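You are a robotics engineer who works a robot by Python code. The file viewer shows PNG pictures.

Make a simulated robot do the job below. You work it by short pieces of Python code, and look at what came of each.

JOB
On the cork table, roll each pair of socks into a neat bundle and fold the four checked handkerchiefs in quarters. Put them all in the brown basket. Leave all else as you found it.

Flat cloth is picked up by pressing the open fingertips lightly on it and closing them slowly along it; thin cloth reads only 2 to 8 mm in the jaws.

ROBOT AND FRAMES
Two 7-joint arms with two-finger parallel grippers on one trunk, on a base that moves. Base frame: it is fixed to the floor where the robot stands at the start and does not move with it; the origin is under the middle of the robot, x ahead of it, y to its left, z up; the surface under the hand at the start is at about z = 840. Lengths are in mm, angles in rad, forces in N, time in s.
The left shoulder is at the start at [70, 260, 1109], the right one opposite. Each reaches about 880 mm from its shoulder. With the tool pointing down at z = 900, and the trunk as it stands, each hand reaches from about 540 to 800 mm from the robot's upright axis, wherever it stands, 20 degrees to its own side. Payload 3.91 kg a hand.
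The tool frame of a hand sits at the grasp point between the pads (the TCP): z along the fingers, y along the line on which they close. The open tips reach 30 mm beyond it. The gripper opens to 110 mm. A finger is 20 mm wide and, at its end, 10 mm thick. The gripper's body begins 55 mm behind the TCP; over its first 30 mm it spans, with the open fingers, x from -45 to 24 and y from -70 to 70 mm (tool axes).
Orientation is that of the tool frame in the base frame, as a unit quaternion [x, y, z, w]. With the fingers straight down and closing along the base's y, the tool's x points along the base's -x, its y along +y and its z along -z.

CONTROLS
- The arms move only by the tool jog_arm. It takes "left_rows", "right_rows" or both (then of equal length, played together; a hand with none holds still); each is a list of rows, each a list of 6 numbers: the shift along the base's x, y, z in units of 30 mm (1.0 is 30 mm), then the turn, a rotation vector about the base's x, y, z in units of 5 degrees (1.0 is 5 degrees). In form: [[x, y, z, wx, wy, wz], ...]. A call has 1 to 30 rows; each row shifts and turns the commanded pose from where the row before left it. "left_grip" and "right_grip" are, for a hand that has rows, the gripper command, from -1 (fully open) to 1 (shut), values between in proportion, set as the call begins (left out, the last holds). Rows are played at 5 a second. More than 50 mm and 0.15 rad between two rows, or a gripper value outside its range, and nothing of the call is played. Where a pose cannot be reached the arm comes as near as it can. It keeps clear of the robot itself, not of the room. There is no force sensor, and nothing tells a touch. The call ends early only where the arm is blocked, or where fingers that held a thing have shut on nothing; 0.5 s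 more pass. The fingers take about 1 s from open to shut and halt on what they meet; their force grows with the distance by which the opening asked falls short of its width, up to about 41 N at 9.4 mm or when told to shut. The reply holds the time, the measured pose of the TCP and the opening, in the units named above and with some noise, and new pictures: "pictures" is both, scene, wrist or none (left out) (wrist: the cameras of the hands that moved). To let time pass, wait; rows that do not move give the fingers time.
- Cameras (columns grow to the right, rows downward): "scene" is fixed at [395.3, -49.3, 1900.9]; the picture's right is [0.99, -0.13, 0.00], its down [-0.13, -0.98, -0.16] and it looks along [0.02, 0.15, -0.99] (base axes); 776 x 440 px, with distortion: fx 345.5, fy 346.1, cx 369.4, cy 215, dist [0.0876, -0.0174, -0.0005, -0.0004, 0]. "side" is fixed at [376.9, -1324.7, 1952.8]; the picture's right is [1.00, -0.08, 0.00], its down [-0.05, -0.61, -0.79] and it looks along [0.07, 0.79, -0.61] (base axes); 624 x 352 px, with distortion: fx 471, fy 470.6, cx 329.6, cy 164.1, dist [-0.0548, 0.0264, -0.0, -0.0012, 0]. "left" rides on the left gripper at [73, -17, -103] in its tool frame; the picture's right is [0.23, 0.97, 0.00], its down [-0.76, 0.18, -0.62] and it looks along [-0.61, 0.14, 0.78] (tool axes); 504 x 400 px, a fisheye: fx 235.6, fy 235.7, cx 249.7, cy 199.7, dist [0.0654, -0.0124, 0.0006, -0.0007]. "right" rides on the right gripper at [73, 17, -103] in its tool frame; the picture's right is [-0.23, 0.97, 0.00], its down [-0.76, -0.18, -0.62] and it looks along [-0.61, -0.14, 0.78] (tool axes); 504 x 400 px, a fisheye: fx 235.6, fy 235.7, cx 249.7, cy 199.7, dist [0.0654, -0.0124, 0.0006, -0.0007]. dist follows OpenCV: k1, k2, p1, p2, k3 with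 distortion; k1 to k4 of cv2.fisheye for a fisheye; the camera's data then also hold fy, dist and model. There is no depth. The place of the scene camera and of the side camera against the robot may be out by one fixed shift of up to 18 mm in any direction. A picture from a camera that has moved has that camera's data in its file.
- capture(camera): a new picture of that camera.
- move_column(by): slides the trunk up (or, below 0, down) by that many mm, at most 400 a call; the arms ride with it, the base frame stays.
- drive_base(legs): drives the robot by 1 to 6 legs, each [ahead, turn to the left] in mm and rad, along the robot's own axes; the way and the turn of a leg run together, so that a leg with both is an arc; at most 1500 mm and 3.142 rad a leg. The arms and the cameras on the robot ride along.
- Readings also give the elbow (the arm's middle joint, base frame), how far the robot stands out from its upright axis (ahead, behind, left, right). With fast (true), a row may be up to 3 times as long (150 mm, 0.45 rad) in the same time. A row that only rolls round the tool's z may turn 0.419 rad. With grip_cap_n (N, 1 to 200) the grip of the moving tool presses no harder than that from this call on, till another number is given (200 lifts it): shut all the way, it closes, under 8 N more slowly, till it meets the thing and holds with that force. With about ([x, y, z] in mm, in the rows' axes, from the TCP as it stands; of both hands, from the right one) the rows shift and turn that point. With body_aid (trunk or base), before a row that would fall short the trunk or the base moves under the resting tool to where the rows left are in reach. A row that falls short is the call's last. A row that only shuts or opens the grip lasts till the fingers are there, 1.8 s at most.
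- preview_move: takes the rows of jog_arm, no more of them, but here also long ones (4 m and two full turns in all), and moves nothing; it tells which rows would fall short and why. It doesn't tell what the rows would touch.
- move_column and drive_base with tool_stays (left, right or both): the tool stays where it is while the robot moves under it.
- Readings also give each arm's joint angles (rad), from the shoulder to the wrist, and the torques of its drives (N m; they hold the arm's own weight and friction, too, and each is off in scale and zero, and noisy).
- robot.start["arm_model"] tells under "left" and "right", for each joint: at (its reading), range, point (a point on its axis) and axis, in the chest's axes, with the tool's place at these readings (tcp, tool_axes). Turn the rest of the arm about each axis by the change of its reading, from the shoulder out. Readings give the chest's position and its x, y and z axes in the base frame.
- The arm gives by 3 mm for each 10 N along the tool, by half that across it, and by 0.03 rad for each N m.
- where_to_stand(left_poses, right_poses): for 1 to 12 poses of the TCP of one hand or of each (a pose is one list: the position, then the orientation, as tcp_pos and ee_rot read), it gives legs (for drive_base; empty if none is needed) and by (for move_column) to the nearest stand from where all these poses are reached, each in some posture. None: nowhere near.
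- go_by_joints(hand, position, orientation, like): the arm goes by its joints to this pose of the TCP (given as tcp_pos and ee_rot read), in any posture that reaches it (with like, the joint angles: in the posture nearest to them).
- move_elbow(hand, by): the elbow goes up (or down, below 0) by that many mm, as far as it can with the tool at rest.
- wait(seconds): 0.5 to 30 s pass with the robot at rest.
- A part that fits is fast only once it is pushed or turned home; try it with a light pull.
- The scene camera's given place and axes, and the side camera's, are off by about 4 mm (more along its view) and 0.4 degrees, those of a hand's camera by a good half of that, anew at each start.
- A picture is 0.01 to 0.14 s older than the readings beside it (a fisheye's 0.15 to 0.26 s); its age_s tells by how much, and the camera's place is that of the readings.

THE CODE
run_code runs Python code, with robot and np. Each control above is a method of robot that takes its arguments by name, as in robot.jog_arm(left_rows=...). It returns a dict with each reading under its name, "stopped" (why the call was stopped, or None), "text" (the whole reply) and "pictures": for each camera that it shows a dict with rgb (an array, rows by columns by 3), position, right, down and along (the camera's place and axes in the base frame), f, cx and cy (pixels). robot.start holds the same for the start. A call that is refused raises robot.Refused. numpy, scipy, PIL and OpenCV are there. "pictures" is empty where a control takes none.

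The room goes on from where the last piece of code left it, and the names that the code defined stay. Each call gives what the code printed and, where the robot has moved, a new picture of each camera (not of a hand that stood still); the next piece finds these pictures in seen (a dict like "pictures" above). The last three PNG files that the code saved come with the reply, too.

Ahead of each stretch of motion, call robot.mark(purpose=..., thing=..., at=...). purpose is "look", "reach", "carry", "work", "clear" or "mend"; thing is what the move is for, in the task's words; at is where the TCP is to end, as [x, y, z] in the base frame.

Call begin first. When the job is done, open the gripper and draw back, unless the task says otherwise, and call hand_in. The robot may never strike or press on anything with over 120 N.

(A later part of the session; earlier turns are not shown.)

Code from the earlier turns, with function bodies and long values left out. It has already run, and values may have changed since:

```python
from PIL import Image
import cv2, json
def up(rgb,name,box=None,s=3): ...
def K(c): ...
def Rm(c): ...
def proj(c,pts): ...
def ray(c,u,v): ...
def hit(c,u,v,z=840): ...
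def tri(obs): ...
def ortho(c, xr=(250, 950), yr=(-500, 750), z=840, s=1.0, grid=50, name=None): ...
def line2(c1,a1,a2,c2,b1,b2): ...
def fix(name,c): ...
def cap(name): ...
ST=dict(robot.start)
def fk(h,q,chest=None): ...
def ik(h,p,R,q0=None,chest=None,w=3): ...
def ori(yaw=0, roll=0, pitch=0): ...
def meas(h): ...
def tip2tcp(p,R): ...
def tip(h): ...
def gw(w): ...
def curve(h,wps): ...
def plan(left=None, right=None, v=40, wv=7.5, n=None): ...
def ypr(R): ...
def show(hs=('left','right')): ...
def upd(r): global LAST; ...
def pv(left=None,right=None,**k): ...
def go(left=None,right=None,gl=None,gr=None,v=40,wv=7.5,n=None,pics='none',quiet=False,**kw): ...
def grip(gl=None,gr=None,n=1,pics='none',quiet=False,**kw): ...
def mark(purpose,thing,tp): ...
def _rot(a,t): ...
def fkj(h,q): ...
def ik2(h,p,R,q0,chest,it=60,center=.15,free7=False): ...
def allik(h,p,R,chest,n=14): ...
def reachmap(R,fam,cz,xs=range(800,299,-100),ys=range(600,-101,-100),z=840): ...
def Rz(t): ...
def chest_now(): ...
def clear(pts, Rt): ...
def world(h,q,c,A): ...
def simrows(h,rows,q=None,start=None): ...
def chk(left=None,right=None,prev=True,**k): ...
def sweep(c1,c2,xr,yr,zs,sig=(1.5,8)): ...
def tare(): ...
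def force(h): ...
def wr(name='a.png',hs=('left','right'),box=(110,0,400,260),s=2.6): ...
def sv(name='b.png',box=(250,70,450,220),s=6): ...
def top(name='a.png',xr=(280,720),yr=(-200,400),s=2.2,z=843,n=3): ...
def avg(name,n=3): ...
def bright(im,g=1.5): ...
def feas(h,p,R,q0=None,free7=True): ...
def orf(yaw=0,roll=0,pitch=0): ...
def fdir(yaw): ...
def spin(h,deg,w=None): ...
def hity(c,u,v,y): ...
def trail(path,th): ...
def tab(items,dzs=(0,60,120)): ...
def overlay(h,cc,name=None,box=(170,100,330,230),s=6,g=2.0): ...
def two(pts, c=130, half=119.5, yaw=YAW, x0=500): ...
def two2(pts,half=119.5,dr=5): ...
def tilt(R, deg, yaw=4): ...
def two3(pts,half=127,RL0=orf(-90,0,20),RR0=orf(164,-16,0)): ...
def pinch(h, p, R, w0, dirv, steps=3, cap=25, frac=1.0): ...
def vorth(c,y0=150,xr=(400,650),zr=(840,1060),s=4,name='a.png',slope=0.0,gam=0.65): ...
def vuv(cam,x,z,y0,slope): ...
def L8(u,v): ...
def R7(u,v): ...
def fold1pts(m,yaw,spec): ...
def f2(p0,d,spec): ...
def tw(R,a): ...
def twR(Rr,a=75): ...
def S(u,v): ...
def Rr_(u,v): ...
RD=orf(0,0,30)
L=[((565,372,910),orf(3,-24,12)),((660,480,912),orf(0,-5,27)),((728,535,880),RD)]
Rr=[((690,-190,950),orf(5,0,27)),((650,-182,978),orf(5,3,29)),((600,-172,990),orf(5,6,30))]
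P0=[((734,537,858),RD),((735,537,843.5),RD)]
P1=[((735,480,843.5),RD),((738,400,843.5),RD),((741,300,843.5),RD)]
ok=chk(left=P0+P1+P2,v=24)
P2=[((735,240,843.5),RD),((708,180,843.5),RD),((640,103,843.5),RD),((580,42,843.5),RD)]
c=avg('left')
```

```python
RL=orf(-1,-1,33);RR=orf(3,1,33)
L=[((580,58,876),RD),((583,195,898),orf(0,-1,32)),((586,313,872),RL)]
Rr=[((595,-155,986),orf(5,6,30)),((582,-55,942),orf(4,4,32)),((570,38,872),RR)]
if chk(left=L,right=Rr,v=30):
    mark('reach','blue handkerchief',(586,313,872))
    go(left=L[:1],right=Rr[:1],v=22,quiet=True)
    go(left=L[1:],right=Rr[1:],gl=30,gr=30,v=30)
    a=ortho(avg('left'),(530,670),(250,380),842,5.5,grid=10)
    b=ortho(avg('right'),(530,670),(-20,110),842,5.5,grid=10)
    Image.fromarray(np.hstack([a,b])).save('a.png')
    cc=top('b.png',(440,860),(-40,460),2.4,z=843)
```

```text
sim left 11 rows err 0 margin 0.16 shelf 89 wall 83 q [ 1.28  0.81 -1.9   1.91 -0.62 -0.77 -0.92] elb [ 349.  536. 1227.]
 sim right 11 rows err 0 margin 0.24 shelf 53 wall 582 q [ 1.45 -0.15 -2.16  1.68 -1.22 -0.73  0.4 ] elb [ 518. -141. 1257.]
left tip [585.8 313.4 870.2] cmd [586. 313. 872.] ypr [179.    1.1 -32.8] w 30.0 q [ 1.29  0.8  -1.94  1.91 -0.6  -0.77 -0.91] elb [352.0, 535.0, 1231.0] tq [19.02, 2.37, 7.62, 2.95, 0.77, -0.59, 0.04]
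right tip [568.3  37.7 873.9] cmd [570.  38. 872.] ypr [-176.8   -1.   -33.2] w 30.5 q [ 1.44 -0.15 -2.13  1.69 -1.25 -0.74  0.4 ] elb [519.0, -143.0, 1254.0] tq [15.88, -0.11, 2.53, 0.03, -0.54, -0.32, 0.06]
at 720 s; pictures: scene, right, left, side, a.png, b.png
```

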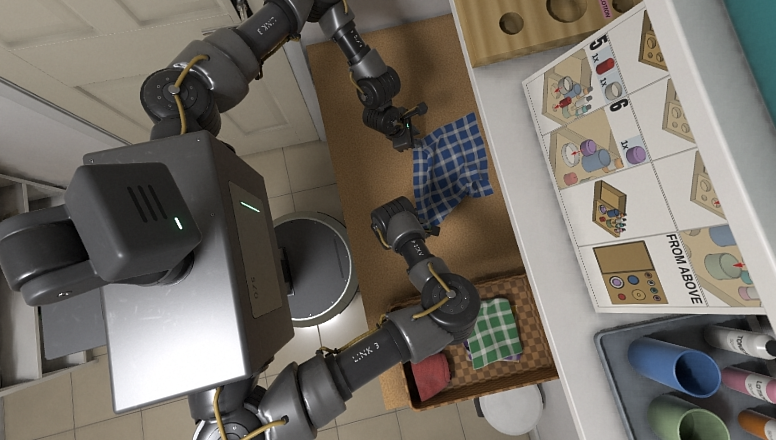

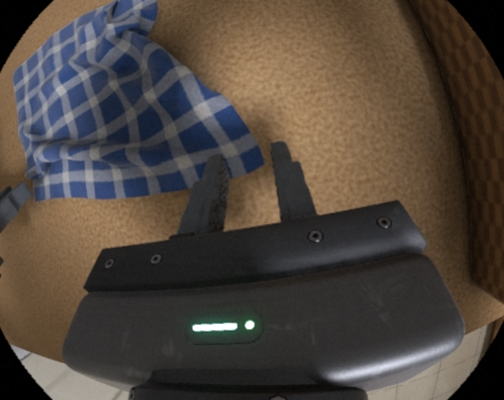

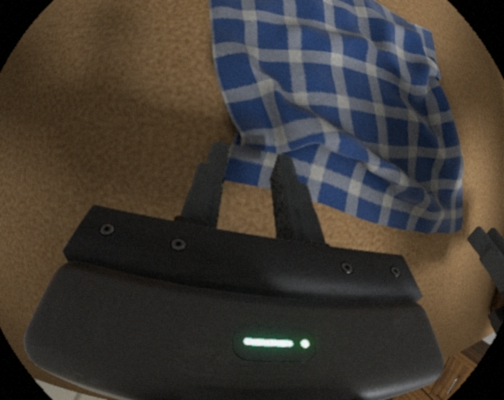

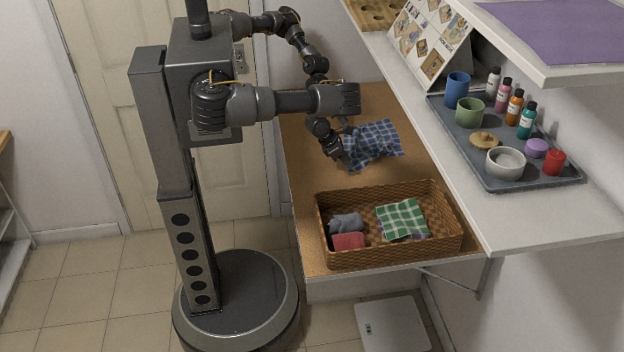

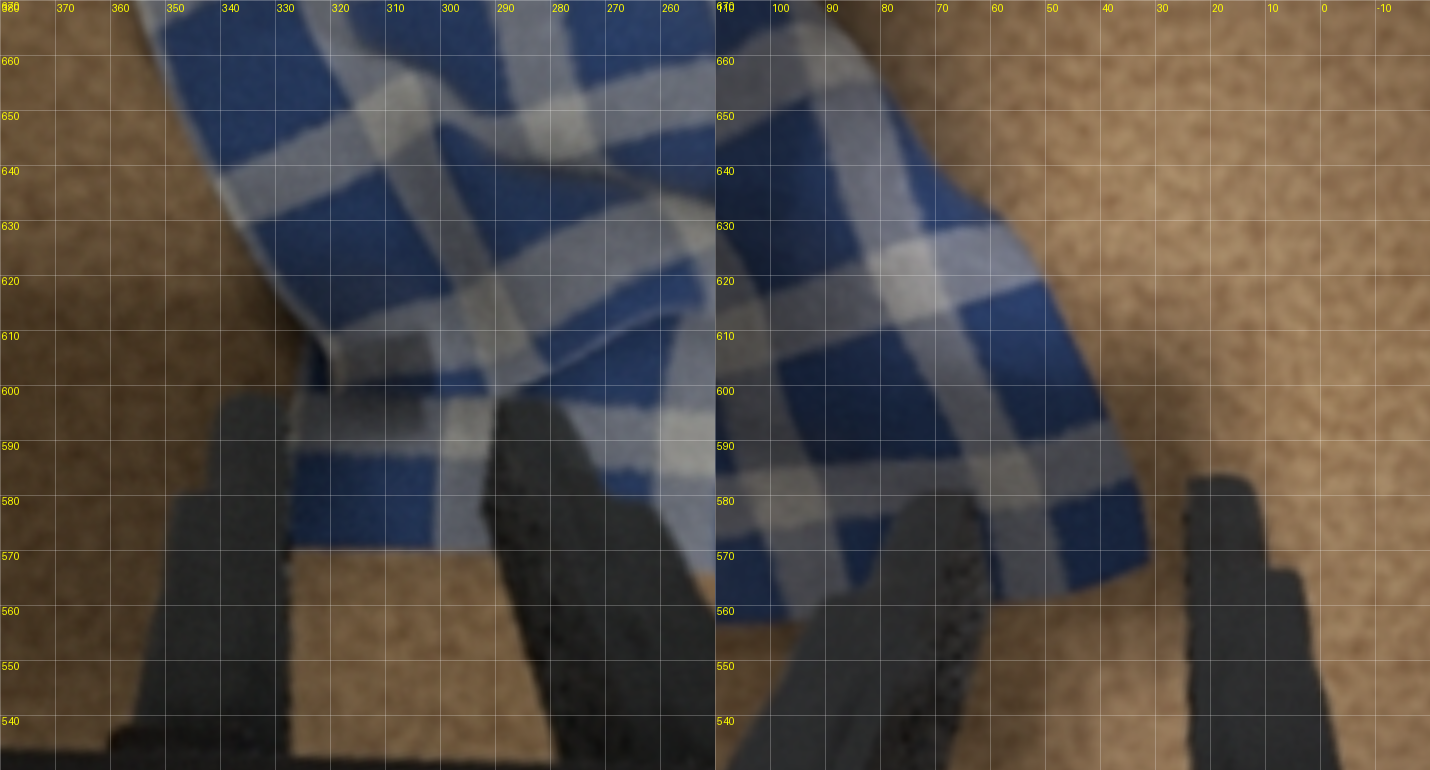

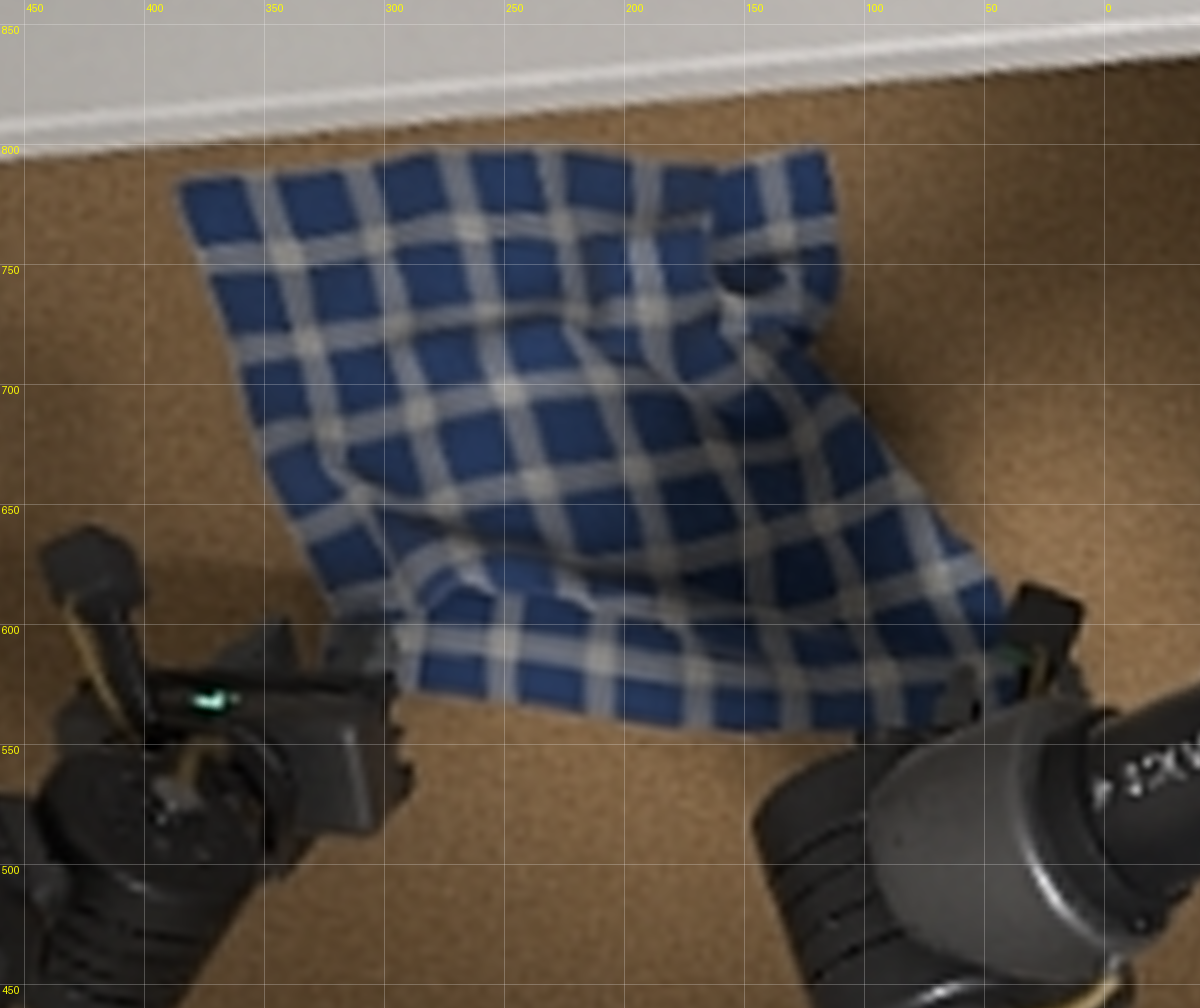

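```python
RL=orf(0,-1,33);RR=orf(9,1,33)
pL=np.array([587,316,843.]);pR=np.array([582,45,843.])
go(left=[(pL+[0,0,12],RL),(pL,RL)],right=[(pR+[0,0,12],RR),(pR,RR)],v=12)
dL=np.array([0,-1,0.]);dR=np.array([-0.156,0.988,0])
for i in (1,2,3):
    w=30*(1-i/3)
    try: go(left=[(pL+dL*(30-w)/2,RL)],right=[(pR+dR*(30-w)/2,RR)],gl=w,gr=w,n=1,grip_cap_n=24,quiet=True)
    except RuntimeError as e: print('stopped',i)
if max(ST['left_gripper_width'],ST['right_gripper_width'])>4: grip(gl=0,gr=0,quiet=True)
show()
wr('a.png')
```

```text
left tip [587.  316.7 845.3] cmd [587. 316. 843.] ypr [179.9   1.3 -33.2] w 29.8 q [ 1.24  0.79 -1.95  1.84 -0.5  -0.77 -0.98] elb [349.0, 531.0, 1215.0] tq [14.41, 2.39, 5.09, 2.62, 0.26, 0.27, -0.01]
right tip [579.2  45.3 846.2] cmd [582.  45. 843.] ypr [-170.7   -1.3  -33.4] w 30.5 q [ 1.4  -0.11 -2.19  1.62 -1.03 -0.78  0.13] elb [520.0, -157.0, 1238.0] tq [15.58, 0.56, 2.14, 0.95, -0.33, -0.03, -0.1]
left tip [587.  301.9 845.7] cmd [587. 301. 843.] ypr [-179.9    1.1  -33.2] w 1.7 q [ 1.23  0.75 -1.93  1.85 -0.54 -0.8  -0.93] elb [358.0, 521.0, 1211.0] tq [15.36, 1.61, 5.21, 3.29, 0.31, 0.57, 0.05]
right tip [576.9  59.4 846.5] cmd [579.7  59.8 843. ] ypr [-170.7   -1.1  -33.2] w 2.0 q [ 1.38 -0.13 -2.15  1.58 -1.06 -0.78  0.12] elb [516.0, -149.0, 1232.0] tq [15.14, -0.2, 1.93, 0.37, -0.48, -0.04, 0.02]
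at 725 s; pictures: scene, right, left, side, a.png
```

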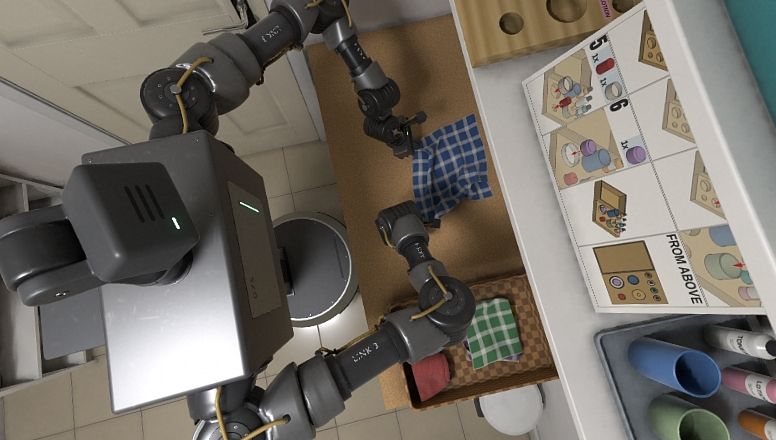

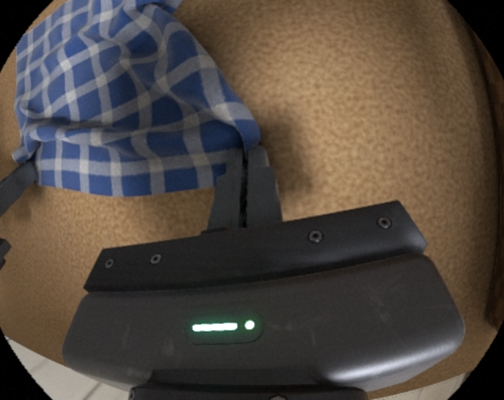

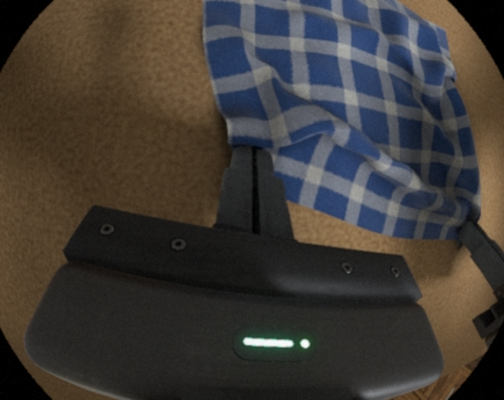

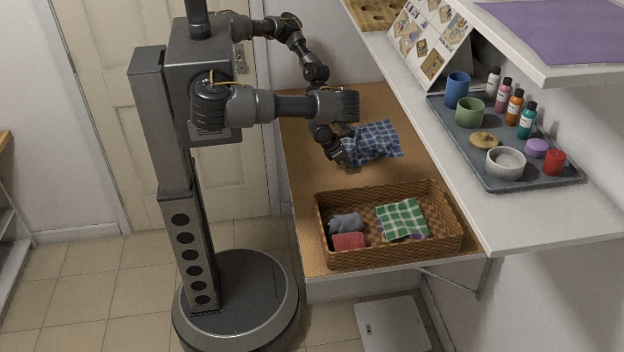

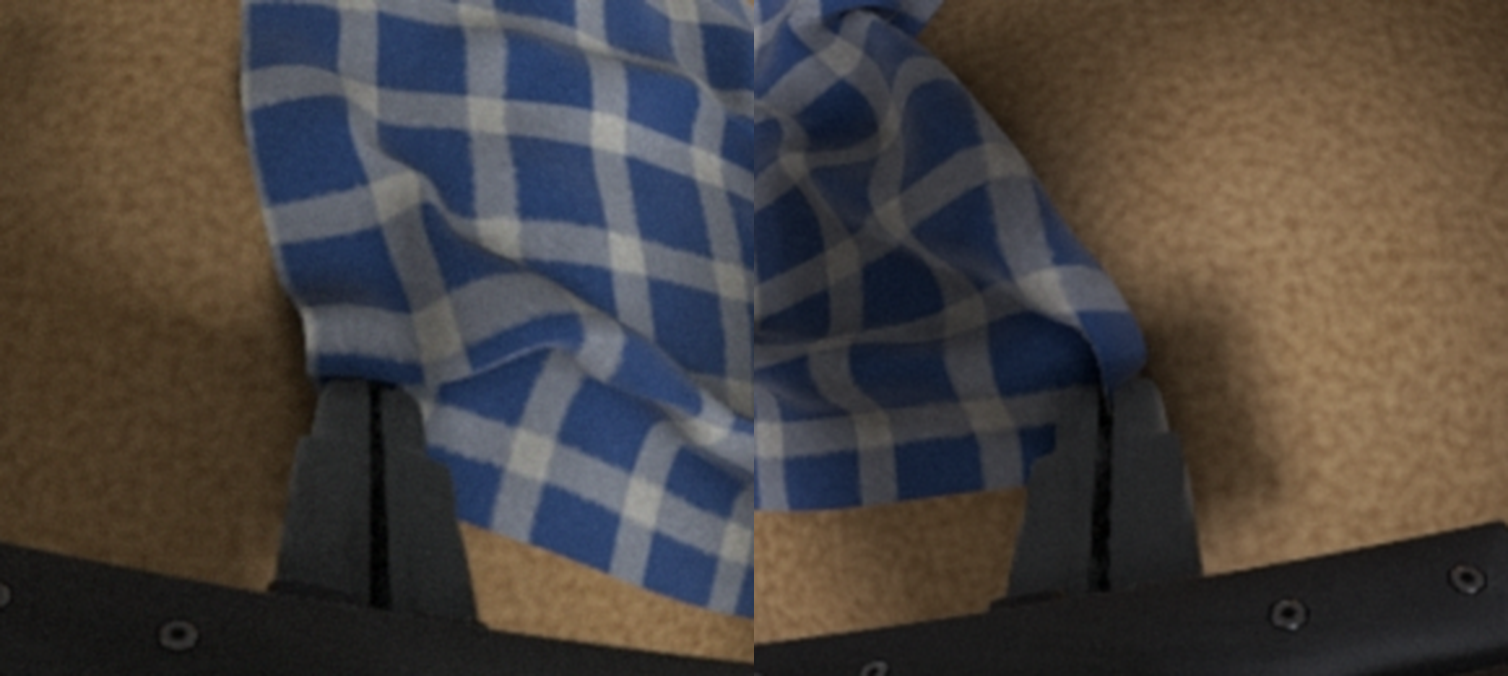

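```python
L,Rr=two2([(578,179,875,0.5,32,2),(548,165,950,2.8,24,7),(500,143,1050,4.5,11,12),(462,130,1135,4.8,-4,14)],half=121.5,dr=2)
ok=chk(left=L,right=Rr,v=26);print(ok)
if ok:
    mark('work','blue handkerchief',L[-1][0])
    go(left=L,right=Rr,v=26)
    cc=top('a.png',(380,760),(-100,400),2.4,z=843)
    sv('b.png',(260,40,420,190),7)
    wr('c.png',box=(40,0,460,300),s=1.9)
```

```text
sim left 14 rows err 0 margin 0.22 shelf 59 wall 80 q [ 1.99  0.8  -1.76  2.24 -1.23  0.4  -0.1 ] elb [ 343.  533. 1431.]
 sim right 14 rows err 0 margin 0.23 shelf 54 wall 566 q [ 1.92  0.3  -1.67  2.1  -1.1   0.28  0.33] elb [ 519. -308. 1445.]
True
left tip [ 451.8  251.6 1133.4] cmd [ 451.8  251.1 1135. ] ypr [-175.1   14.2    4.1] w 1.7 q [ 1.99  0.81 -1.77  2.24 -1.23  0.4  -0.09] elb [344.0, 534.0, 1430.0] tq [17.49, -2.42, 7.16, -1.4, 0.55, -0.13, 0.01]
right tip [ 470.4    9.2 1136.3] cmd [ 472.2    8.9 1135. ] ypr [-174.8  -16.3    3.7] w 2.0 q [ 1.89  0.31 -1.61  2.12 -1.15  0.26  0.34] elb [523.0, -309.0, 1435.0] tq [15.37, 0.98, 3.22, -2.97, 0.27, 0.08, 0.03]
at 730 s; pictures: scene, right, left, side, a.png, b.png, c.png
```

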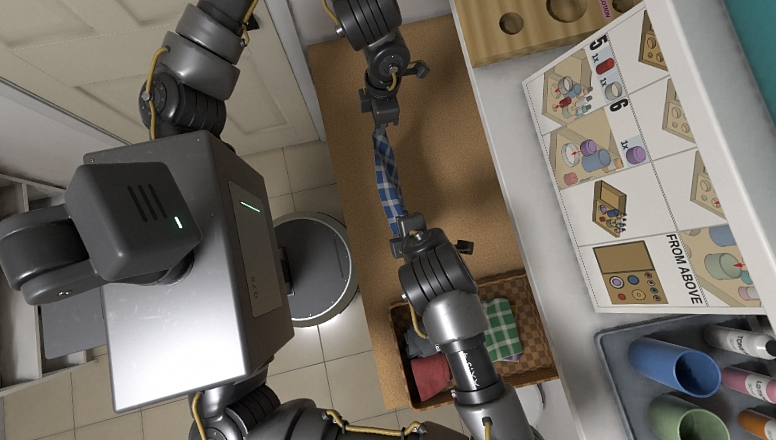

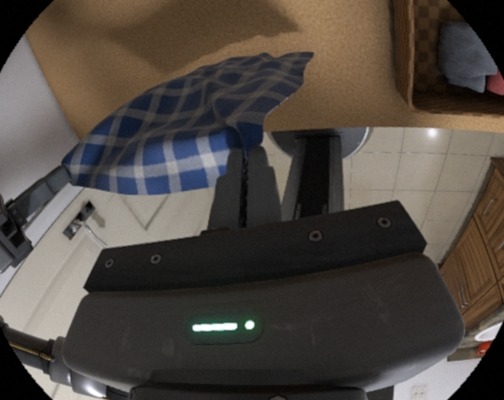

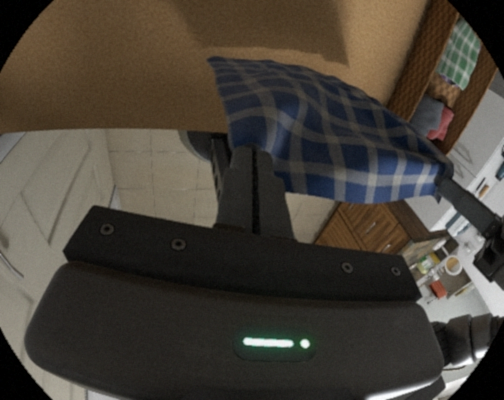

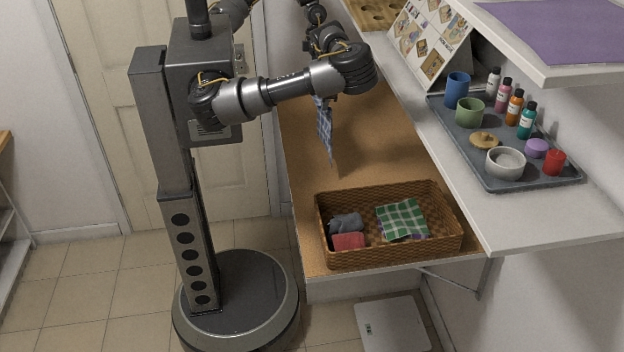

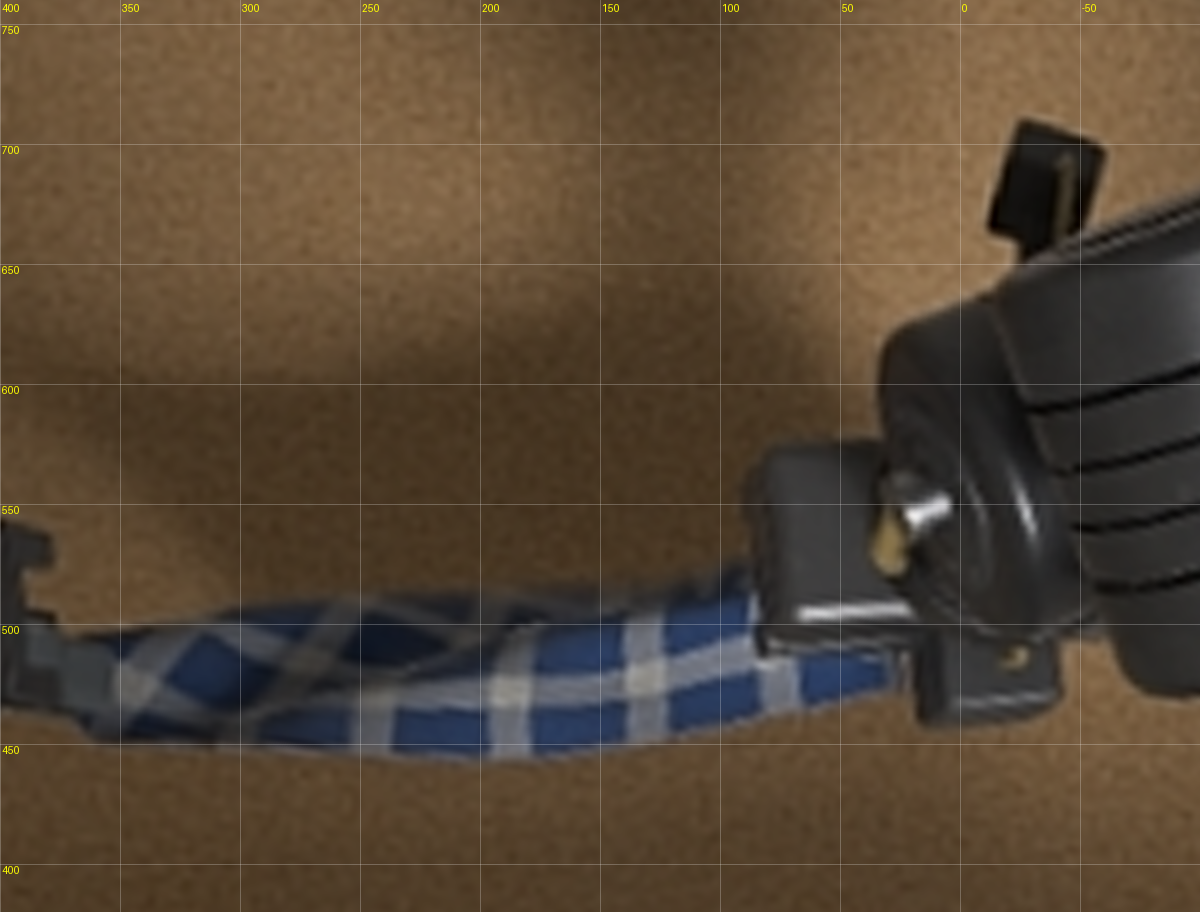

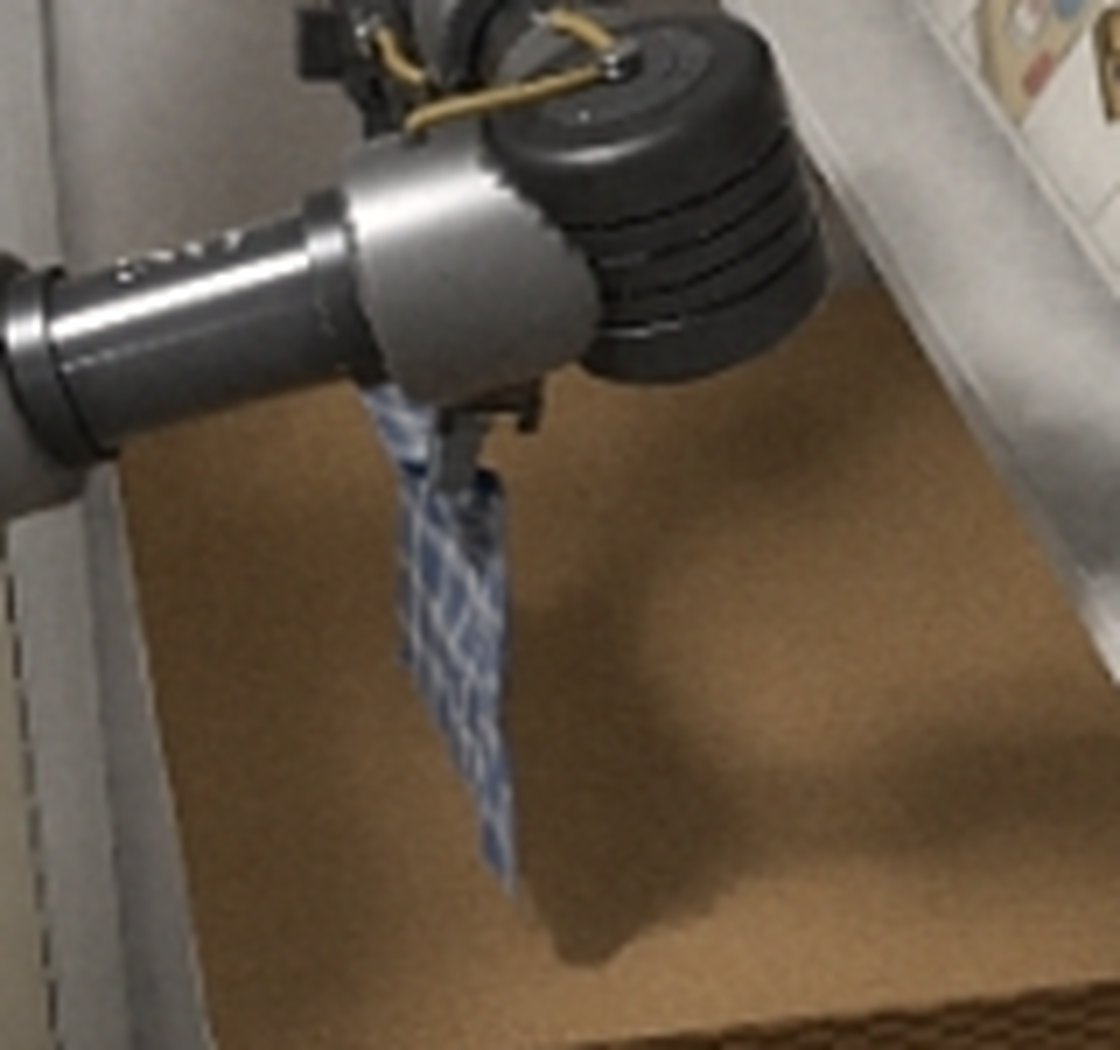

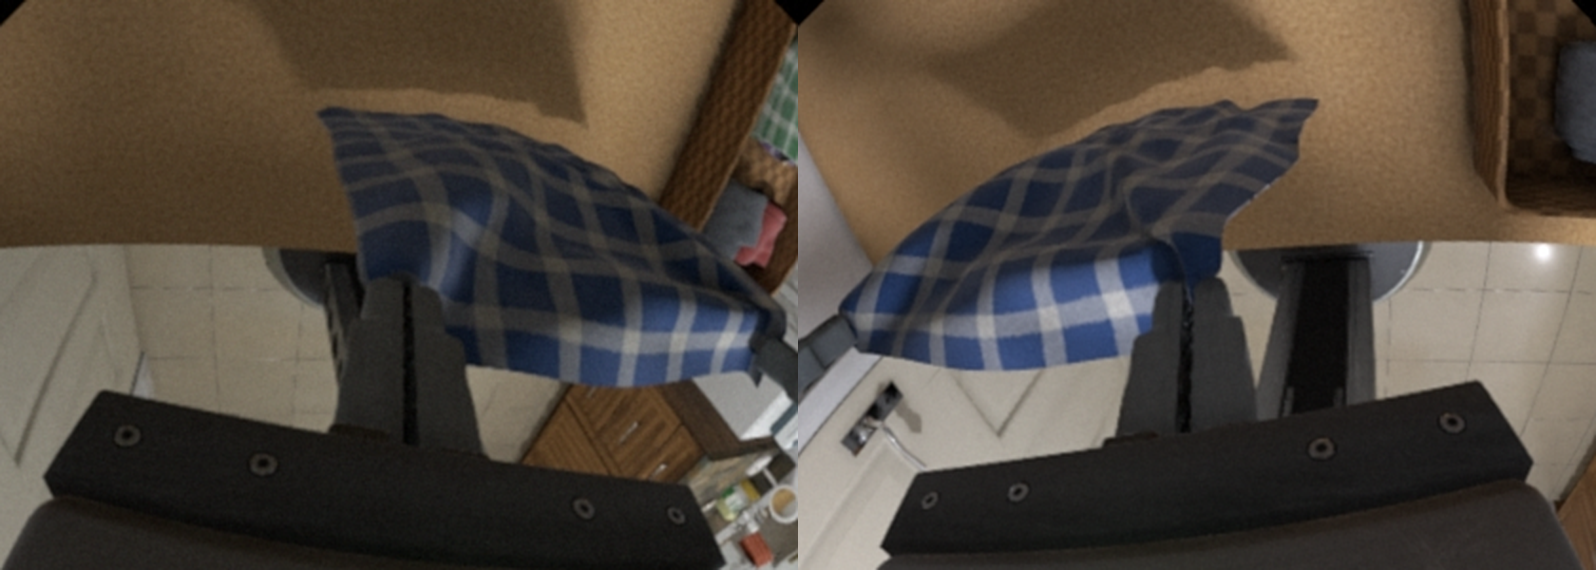

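```python
cs=avg('side',3);cr=avg('right',3);cl=avg('left',3)
print(tri([(cs,333.1,167.9),(cr,313,53)]))
print(tri([(cs,317.6,134.3),(cl,208,58)]))
for z in (850,860,870): print(z,hit(cl,208,58,z).round(),hit(cr,313,53,z).round())
```

```text
(array([497.8, -23.4, 907.8]), [2.0, 2.0])
(array([461. , 259.3, 863.4]), [0.7, 0.7])
850 [458. 258. 850.] [486. -21. 850.]
860 [460. 259. 860.] [488. -21. 860.]
870 [461. 260. 870.] [489. -22. 870.]
at 730 s; pictures: none, as the robot has not moved
```

```python
cr=avg('right',6);cs=avg('side',6);cl=avg('left',6)
g=lambda c:np.clip((c['rgb']/255.)**0.6*255*1.2,0,255).astype(np.uint8)
up(g(cr),'a.png',(170,30,340,170),7)
up(g(cs),'b.png',(300,85,360,185),11)
up(g(cl),'c.png',(190,30,470,220),4.5)
```

```text
at 730 s; pictures: a.png, b.png, c.png
```

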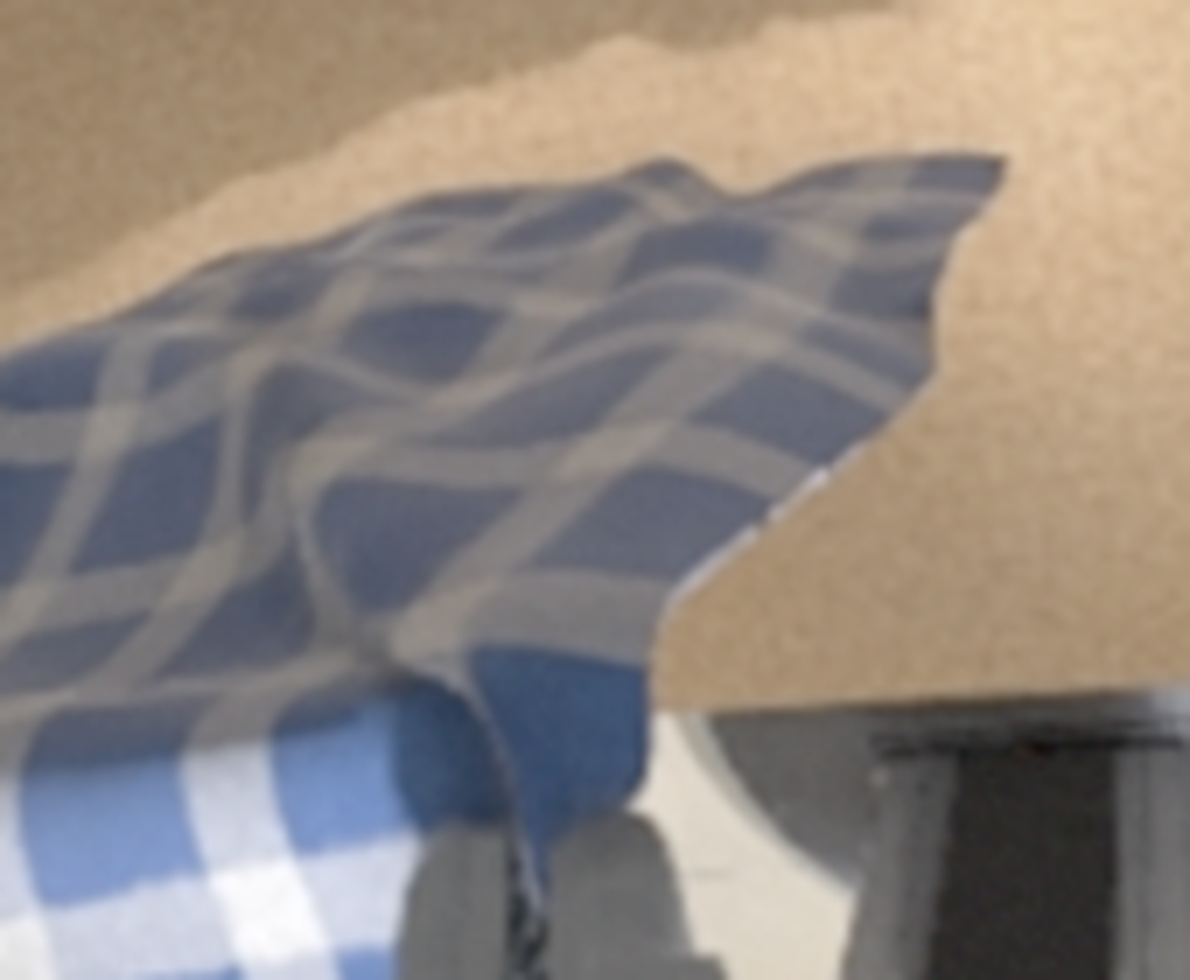

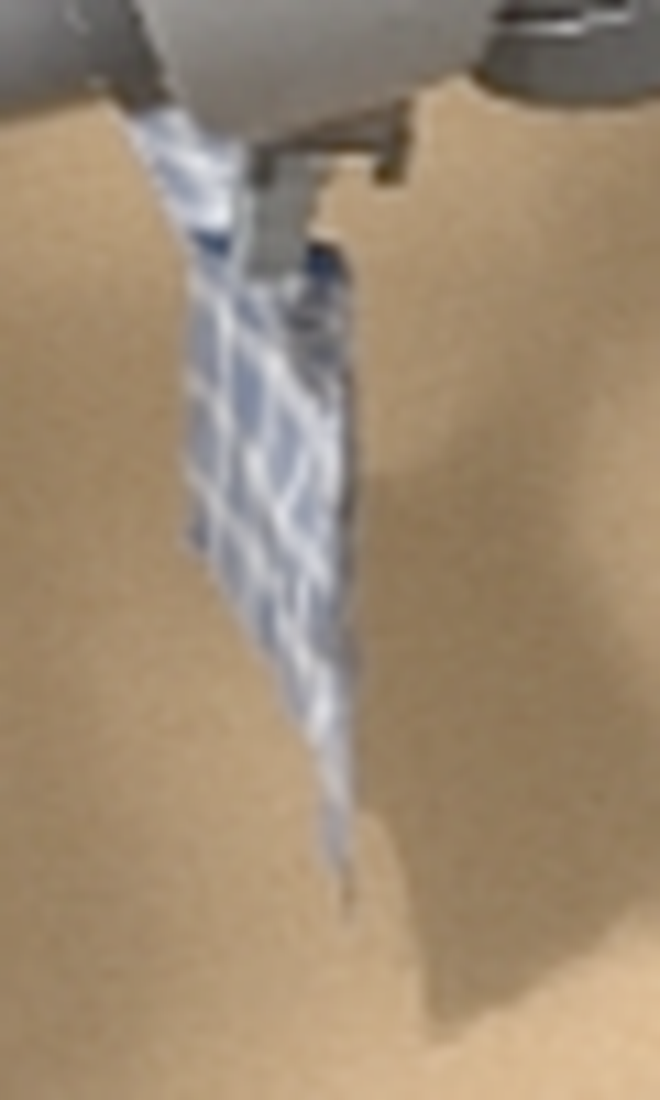

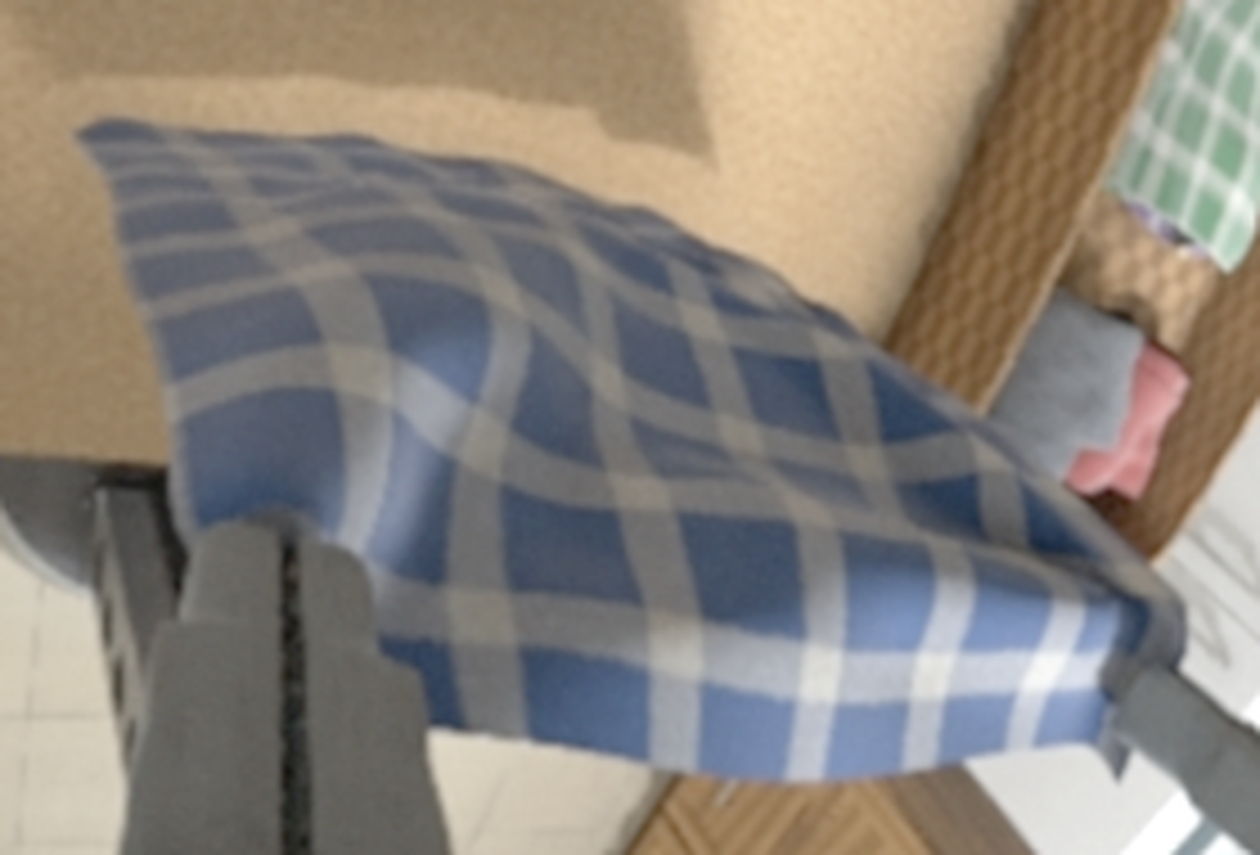

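```python
print(tri([(cs,331.5,169.1),(cr,314,52.5)]))
for z in (860,875,890,905):
    p=hit(cr,314,52.5,z);print(z,p.round(),proj(cs,np.array([p])).round(1),proj(cl,np.array([p])).round(1))
print(proj(cs,np.array([tip('right')])).round(1), 300+275/11,85+280/11)
```

```text
(array([494.7, -23.9, 902.1]), [0.8, 0.8])
860 [488. -23. 860.] [[329.9 178.1]] [[352.2  87.7]]
875 [491. -23. 875.] [[330.6 175. ]] [[357.1  89.4]]
890 [493. -24. 890.] [[331.4 171.8]] [[362.3  91.2]]
905 [496. -24. 905.] [[332.1 168.6]] [[367.6  93.1]]
[[323.8 108.5]] 325.0 110.45454545454545
at 730 s; pictures: none, as the robot has not moved
```

```python
print('shadow R',hit(cl,349,66.7,840).round(),hit(cr,298,31,840).round(),hit(cs,339.5,179.5,840).round())
print('shadow L',hit(cl,196,46,840).round())
ortho(cl,(400,620),(-80,320),840,3,grid=20,name='a.png')
ortho(cr,(400,620),(-80,320),840,3,grid=20,name='b.png')
# unwrap the right camera's view on the cloth's plane
ys=np.arange(300,-60,-1/3);zs=np.arange(1150,840,-1/3);Y,Z=np.meshgrid(ys,zs)
ims=[]
for c in (cl,cr):
    X=478-0.1*(Y-125)
    uv=proj(c,np.stack([X.ravel(),Y.ravel(),Z.ravel()],1)).astype(np.float32)
    ims.append(cv2.remap(g(c),uv[:,0].reshape(Y.shape),uv[:,1].reshape(Y.shape),cv2.INTER_CUBIC))
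Image.fromarray(np.hstack(ims)).resize((1728,744)).save('c.png')
```

```text
shadow R [523.  -8. 840.] [521.   2. 840.] [525. -10. 840.]
shadow L [472. 280. 840.]
at 730 s; pictures: a.png, b.png, c.png
```

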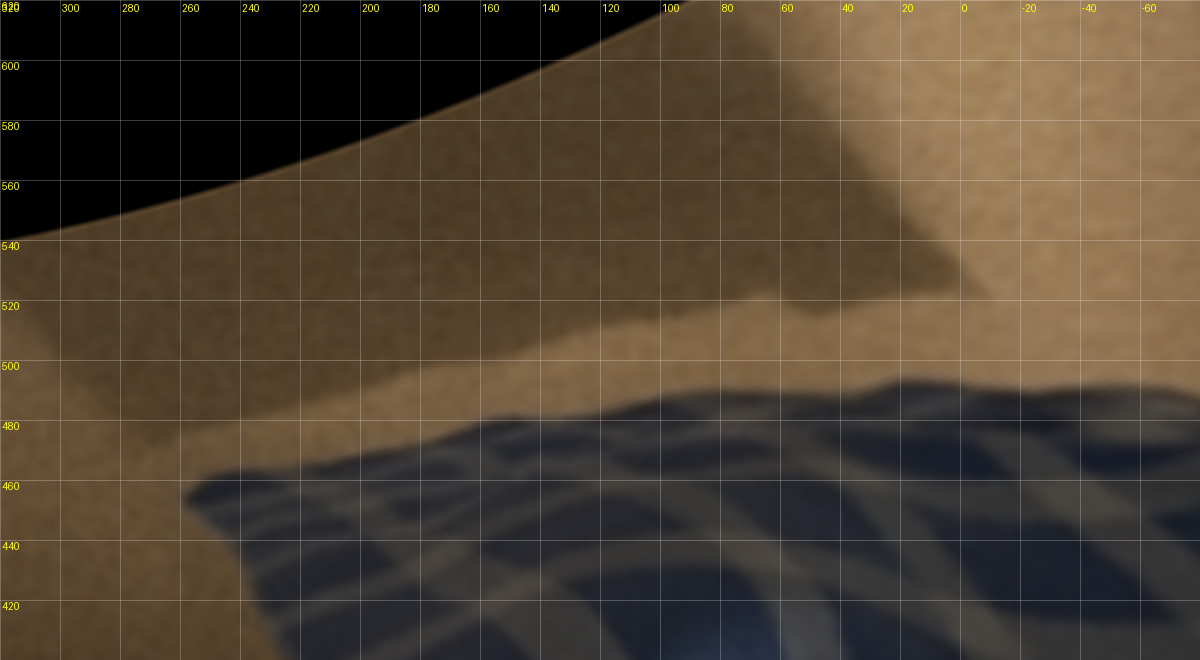

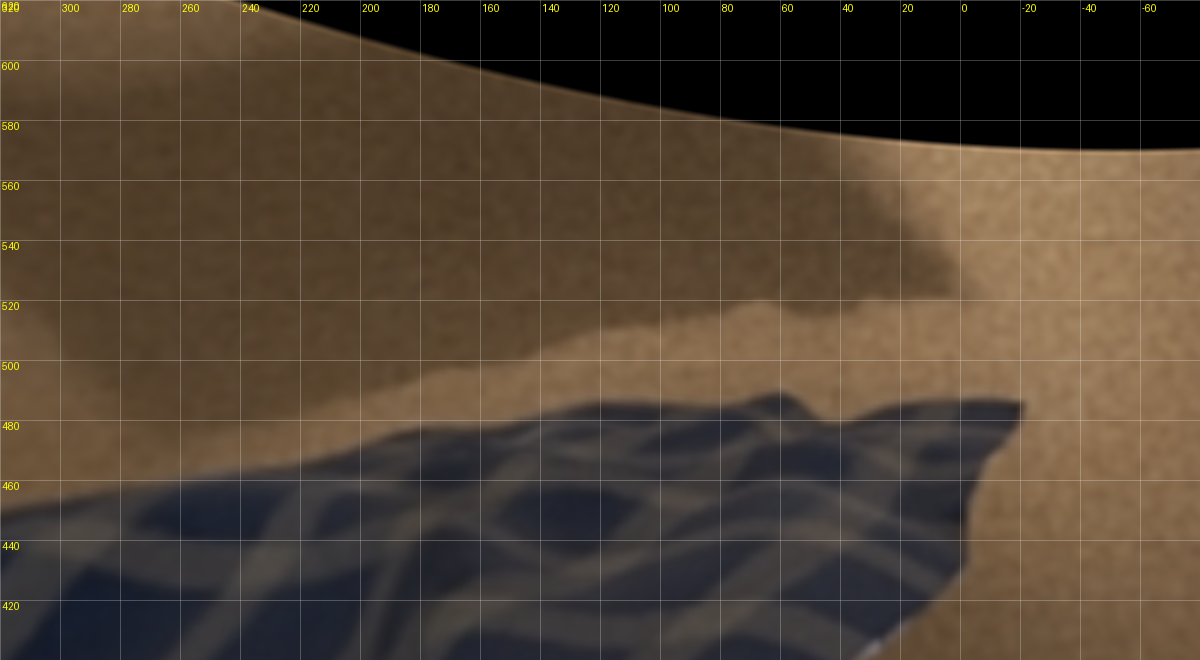

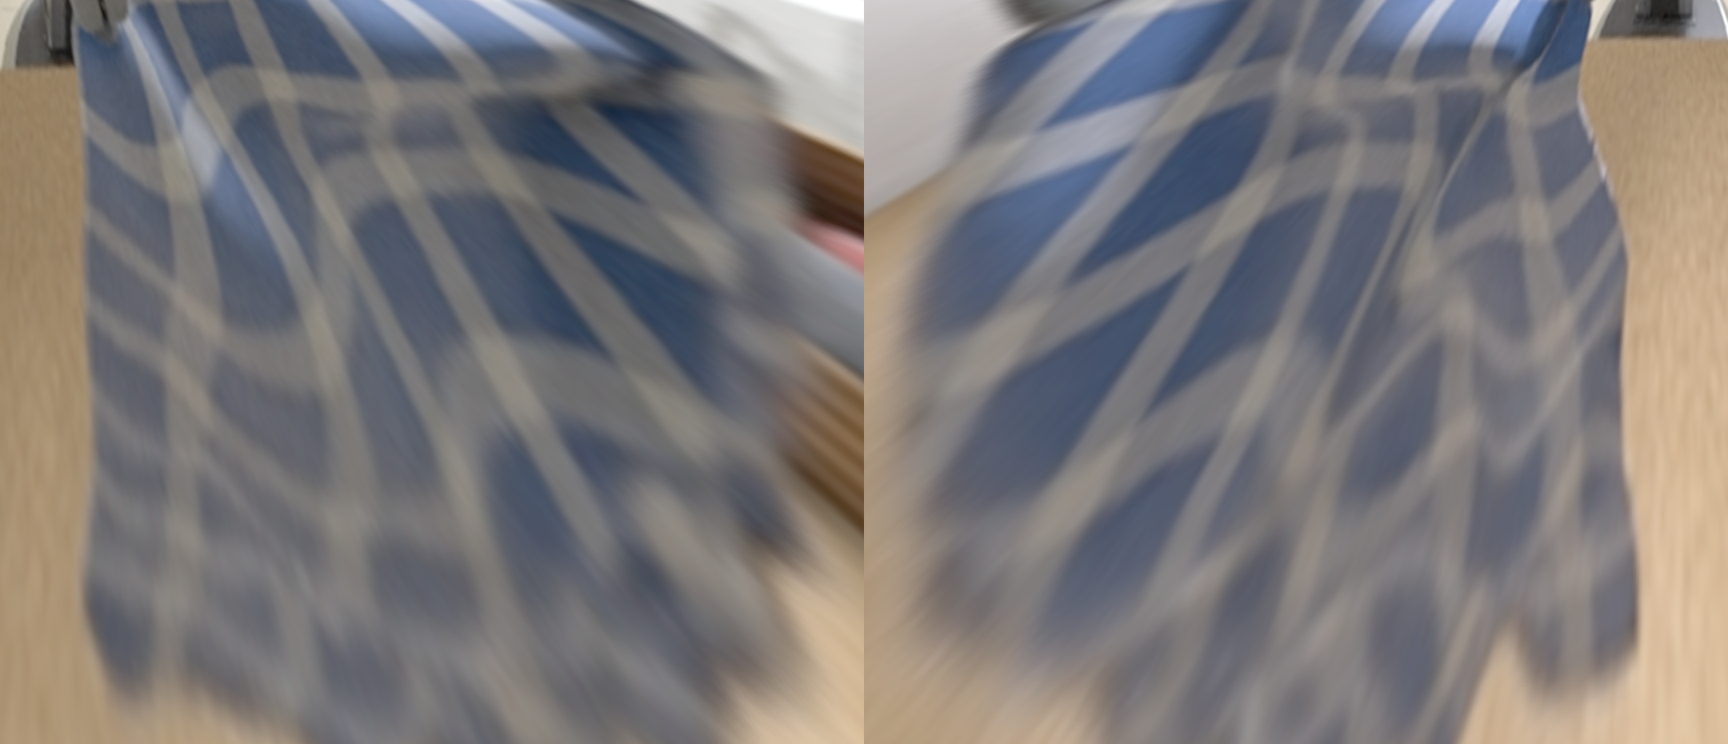

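```python
def dz(W,ds): return [((p[0],p[1],p[2]+d),R) for (p,R),d in zip(W,ds)]
L,Rr=two([(459,1114,-4,14),(492,1090,3,14),(536,1054,12,12)],half=121.5,c=132)
Rr=dz(Rr,[-16,-15,-12])
ok=chk(left=L,right=Rr,v=18);print(ok)
if ok:
    go(left=L,right=Rr,v=18)
    cc=top('a.png',(400,700),(-80,340),3.2,z=841)
    sv('b.png',(280,60,400,190),8)
    wr('c.png',box=(40,0,460,300),s=1.9)
```

```text
sim left 9 rows err 0 margin 0.24 shelf 44 wall 85 q [ 1.85  0.75 -1.92  2.18 -1.09 -0.09 -0.16] elb [ 372.  521. 1392.]
 sim right 9 rows err 0 margin 0.33 shelf 52 wall 630 q [ 1.8   0.23 -1.86  2.03 -1.07 -0.17  0.25] elb [ 536. -279. 1395.]
True
left tip [ 525.7  256.8 1052. ] cmd [ 525.7  256.1 1054. ] ypr [-175.3   11.9  -12. ] w 1.7 q [ 1.8   0.76 -1.85  2.18 -1.14 -0.1  -0.17] elb [372.0, 524.0, 1379.0] tq [19.43, -1.26, 7.58, -0.17, 0.54, -0.4, -0.02]
right tip [ 544.2   14.4 1043.1] cmd [ 546.    13.9 1042. ] ypr [-175.   -14.   -12.1] w 2.0 q [ 1.75  0.24 -1.79  2.03 -1.15 -0.18  0.25] elb [539.0, -283.0, 1380.0] tq [17.09, 1.14, 3.29, -1.5, -0.08, -0.11, 0.09]
at 733 s; pictures: scene, right, left, side, a.png, b.png, c.png
```

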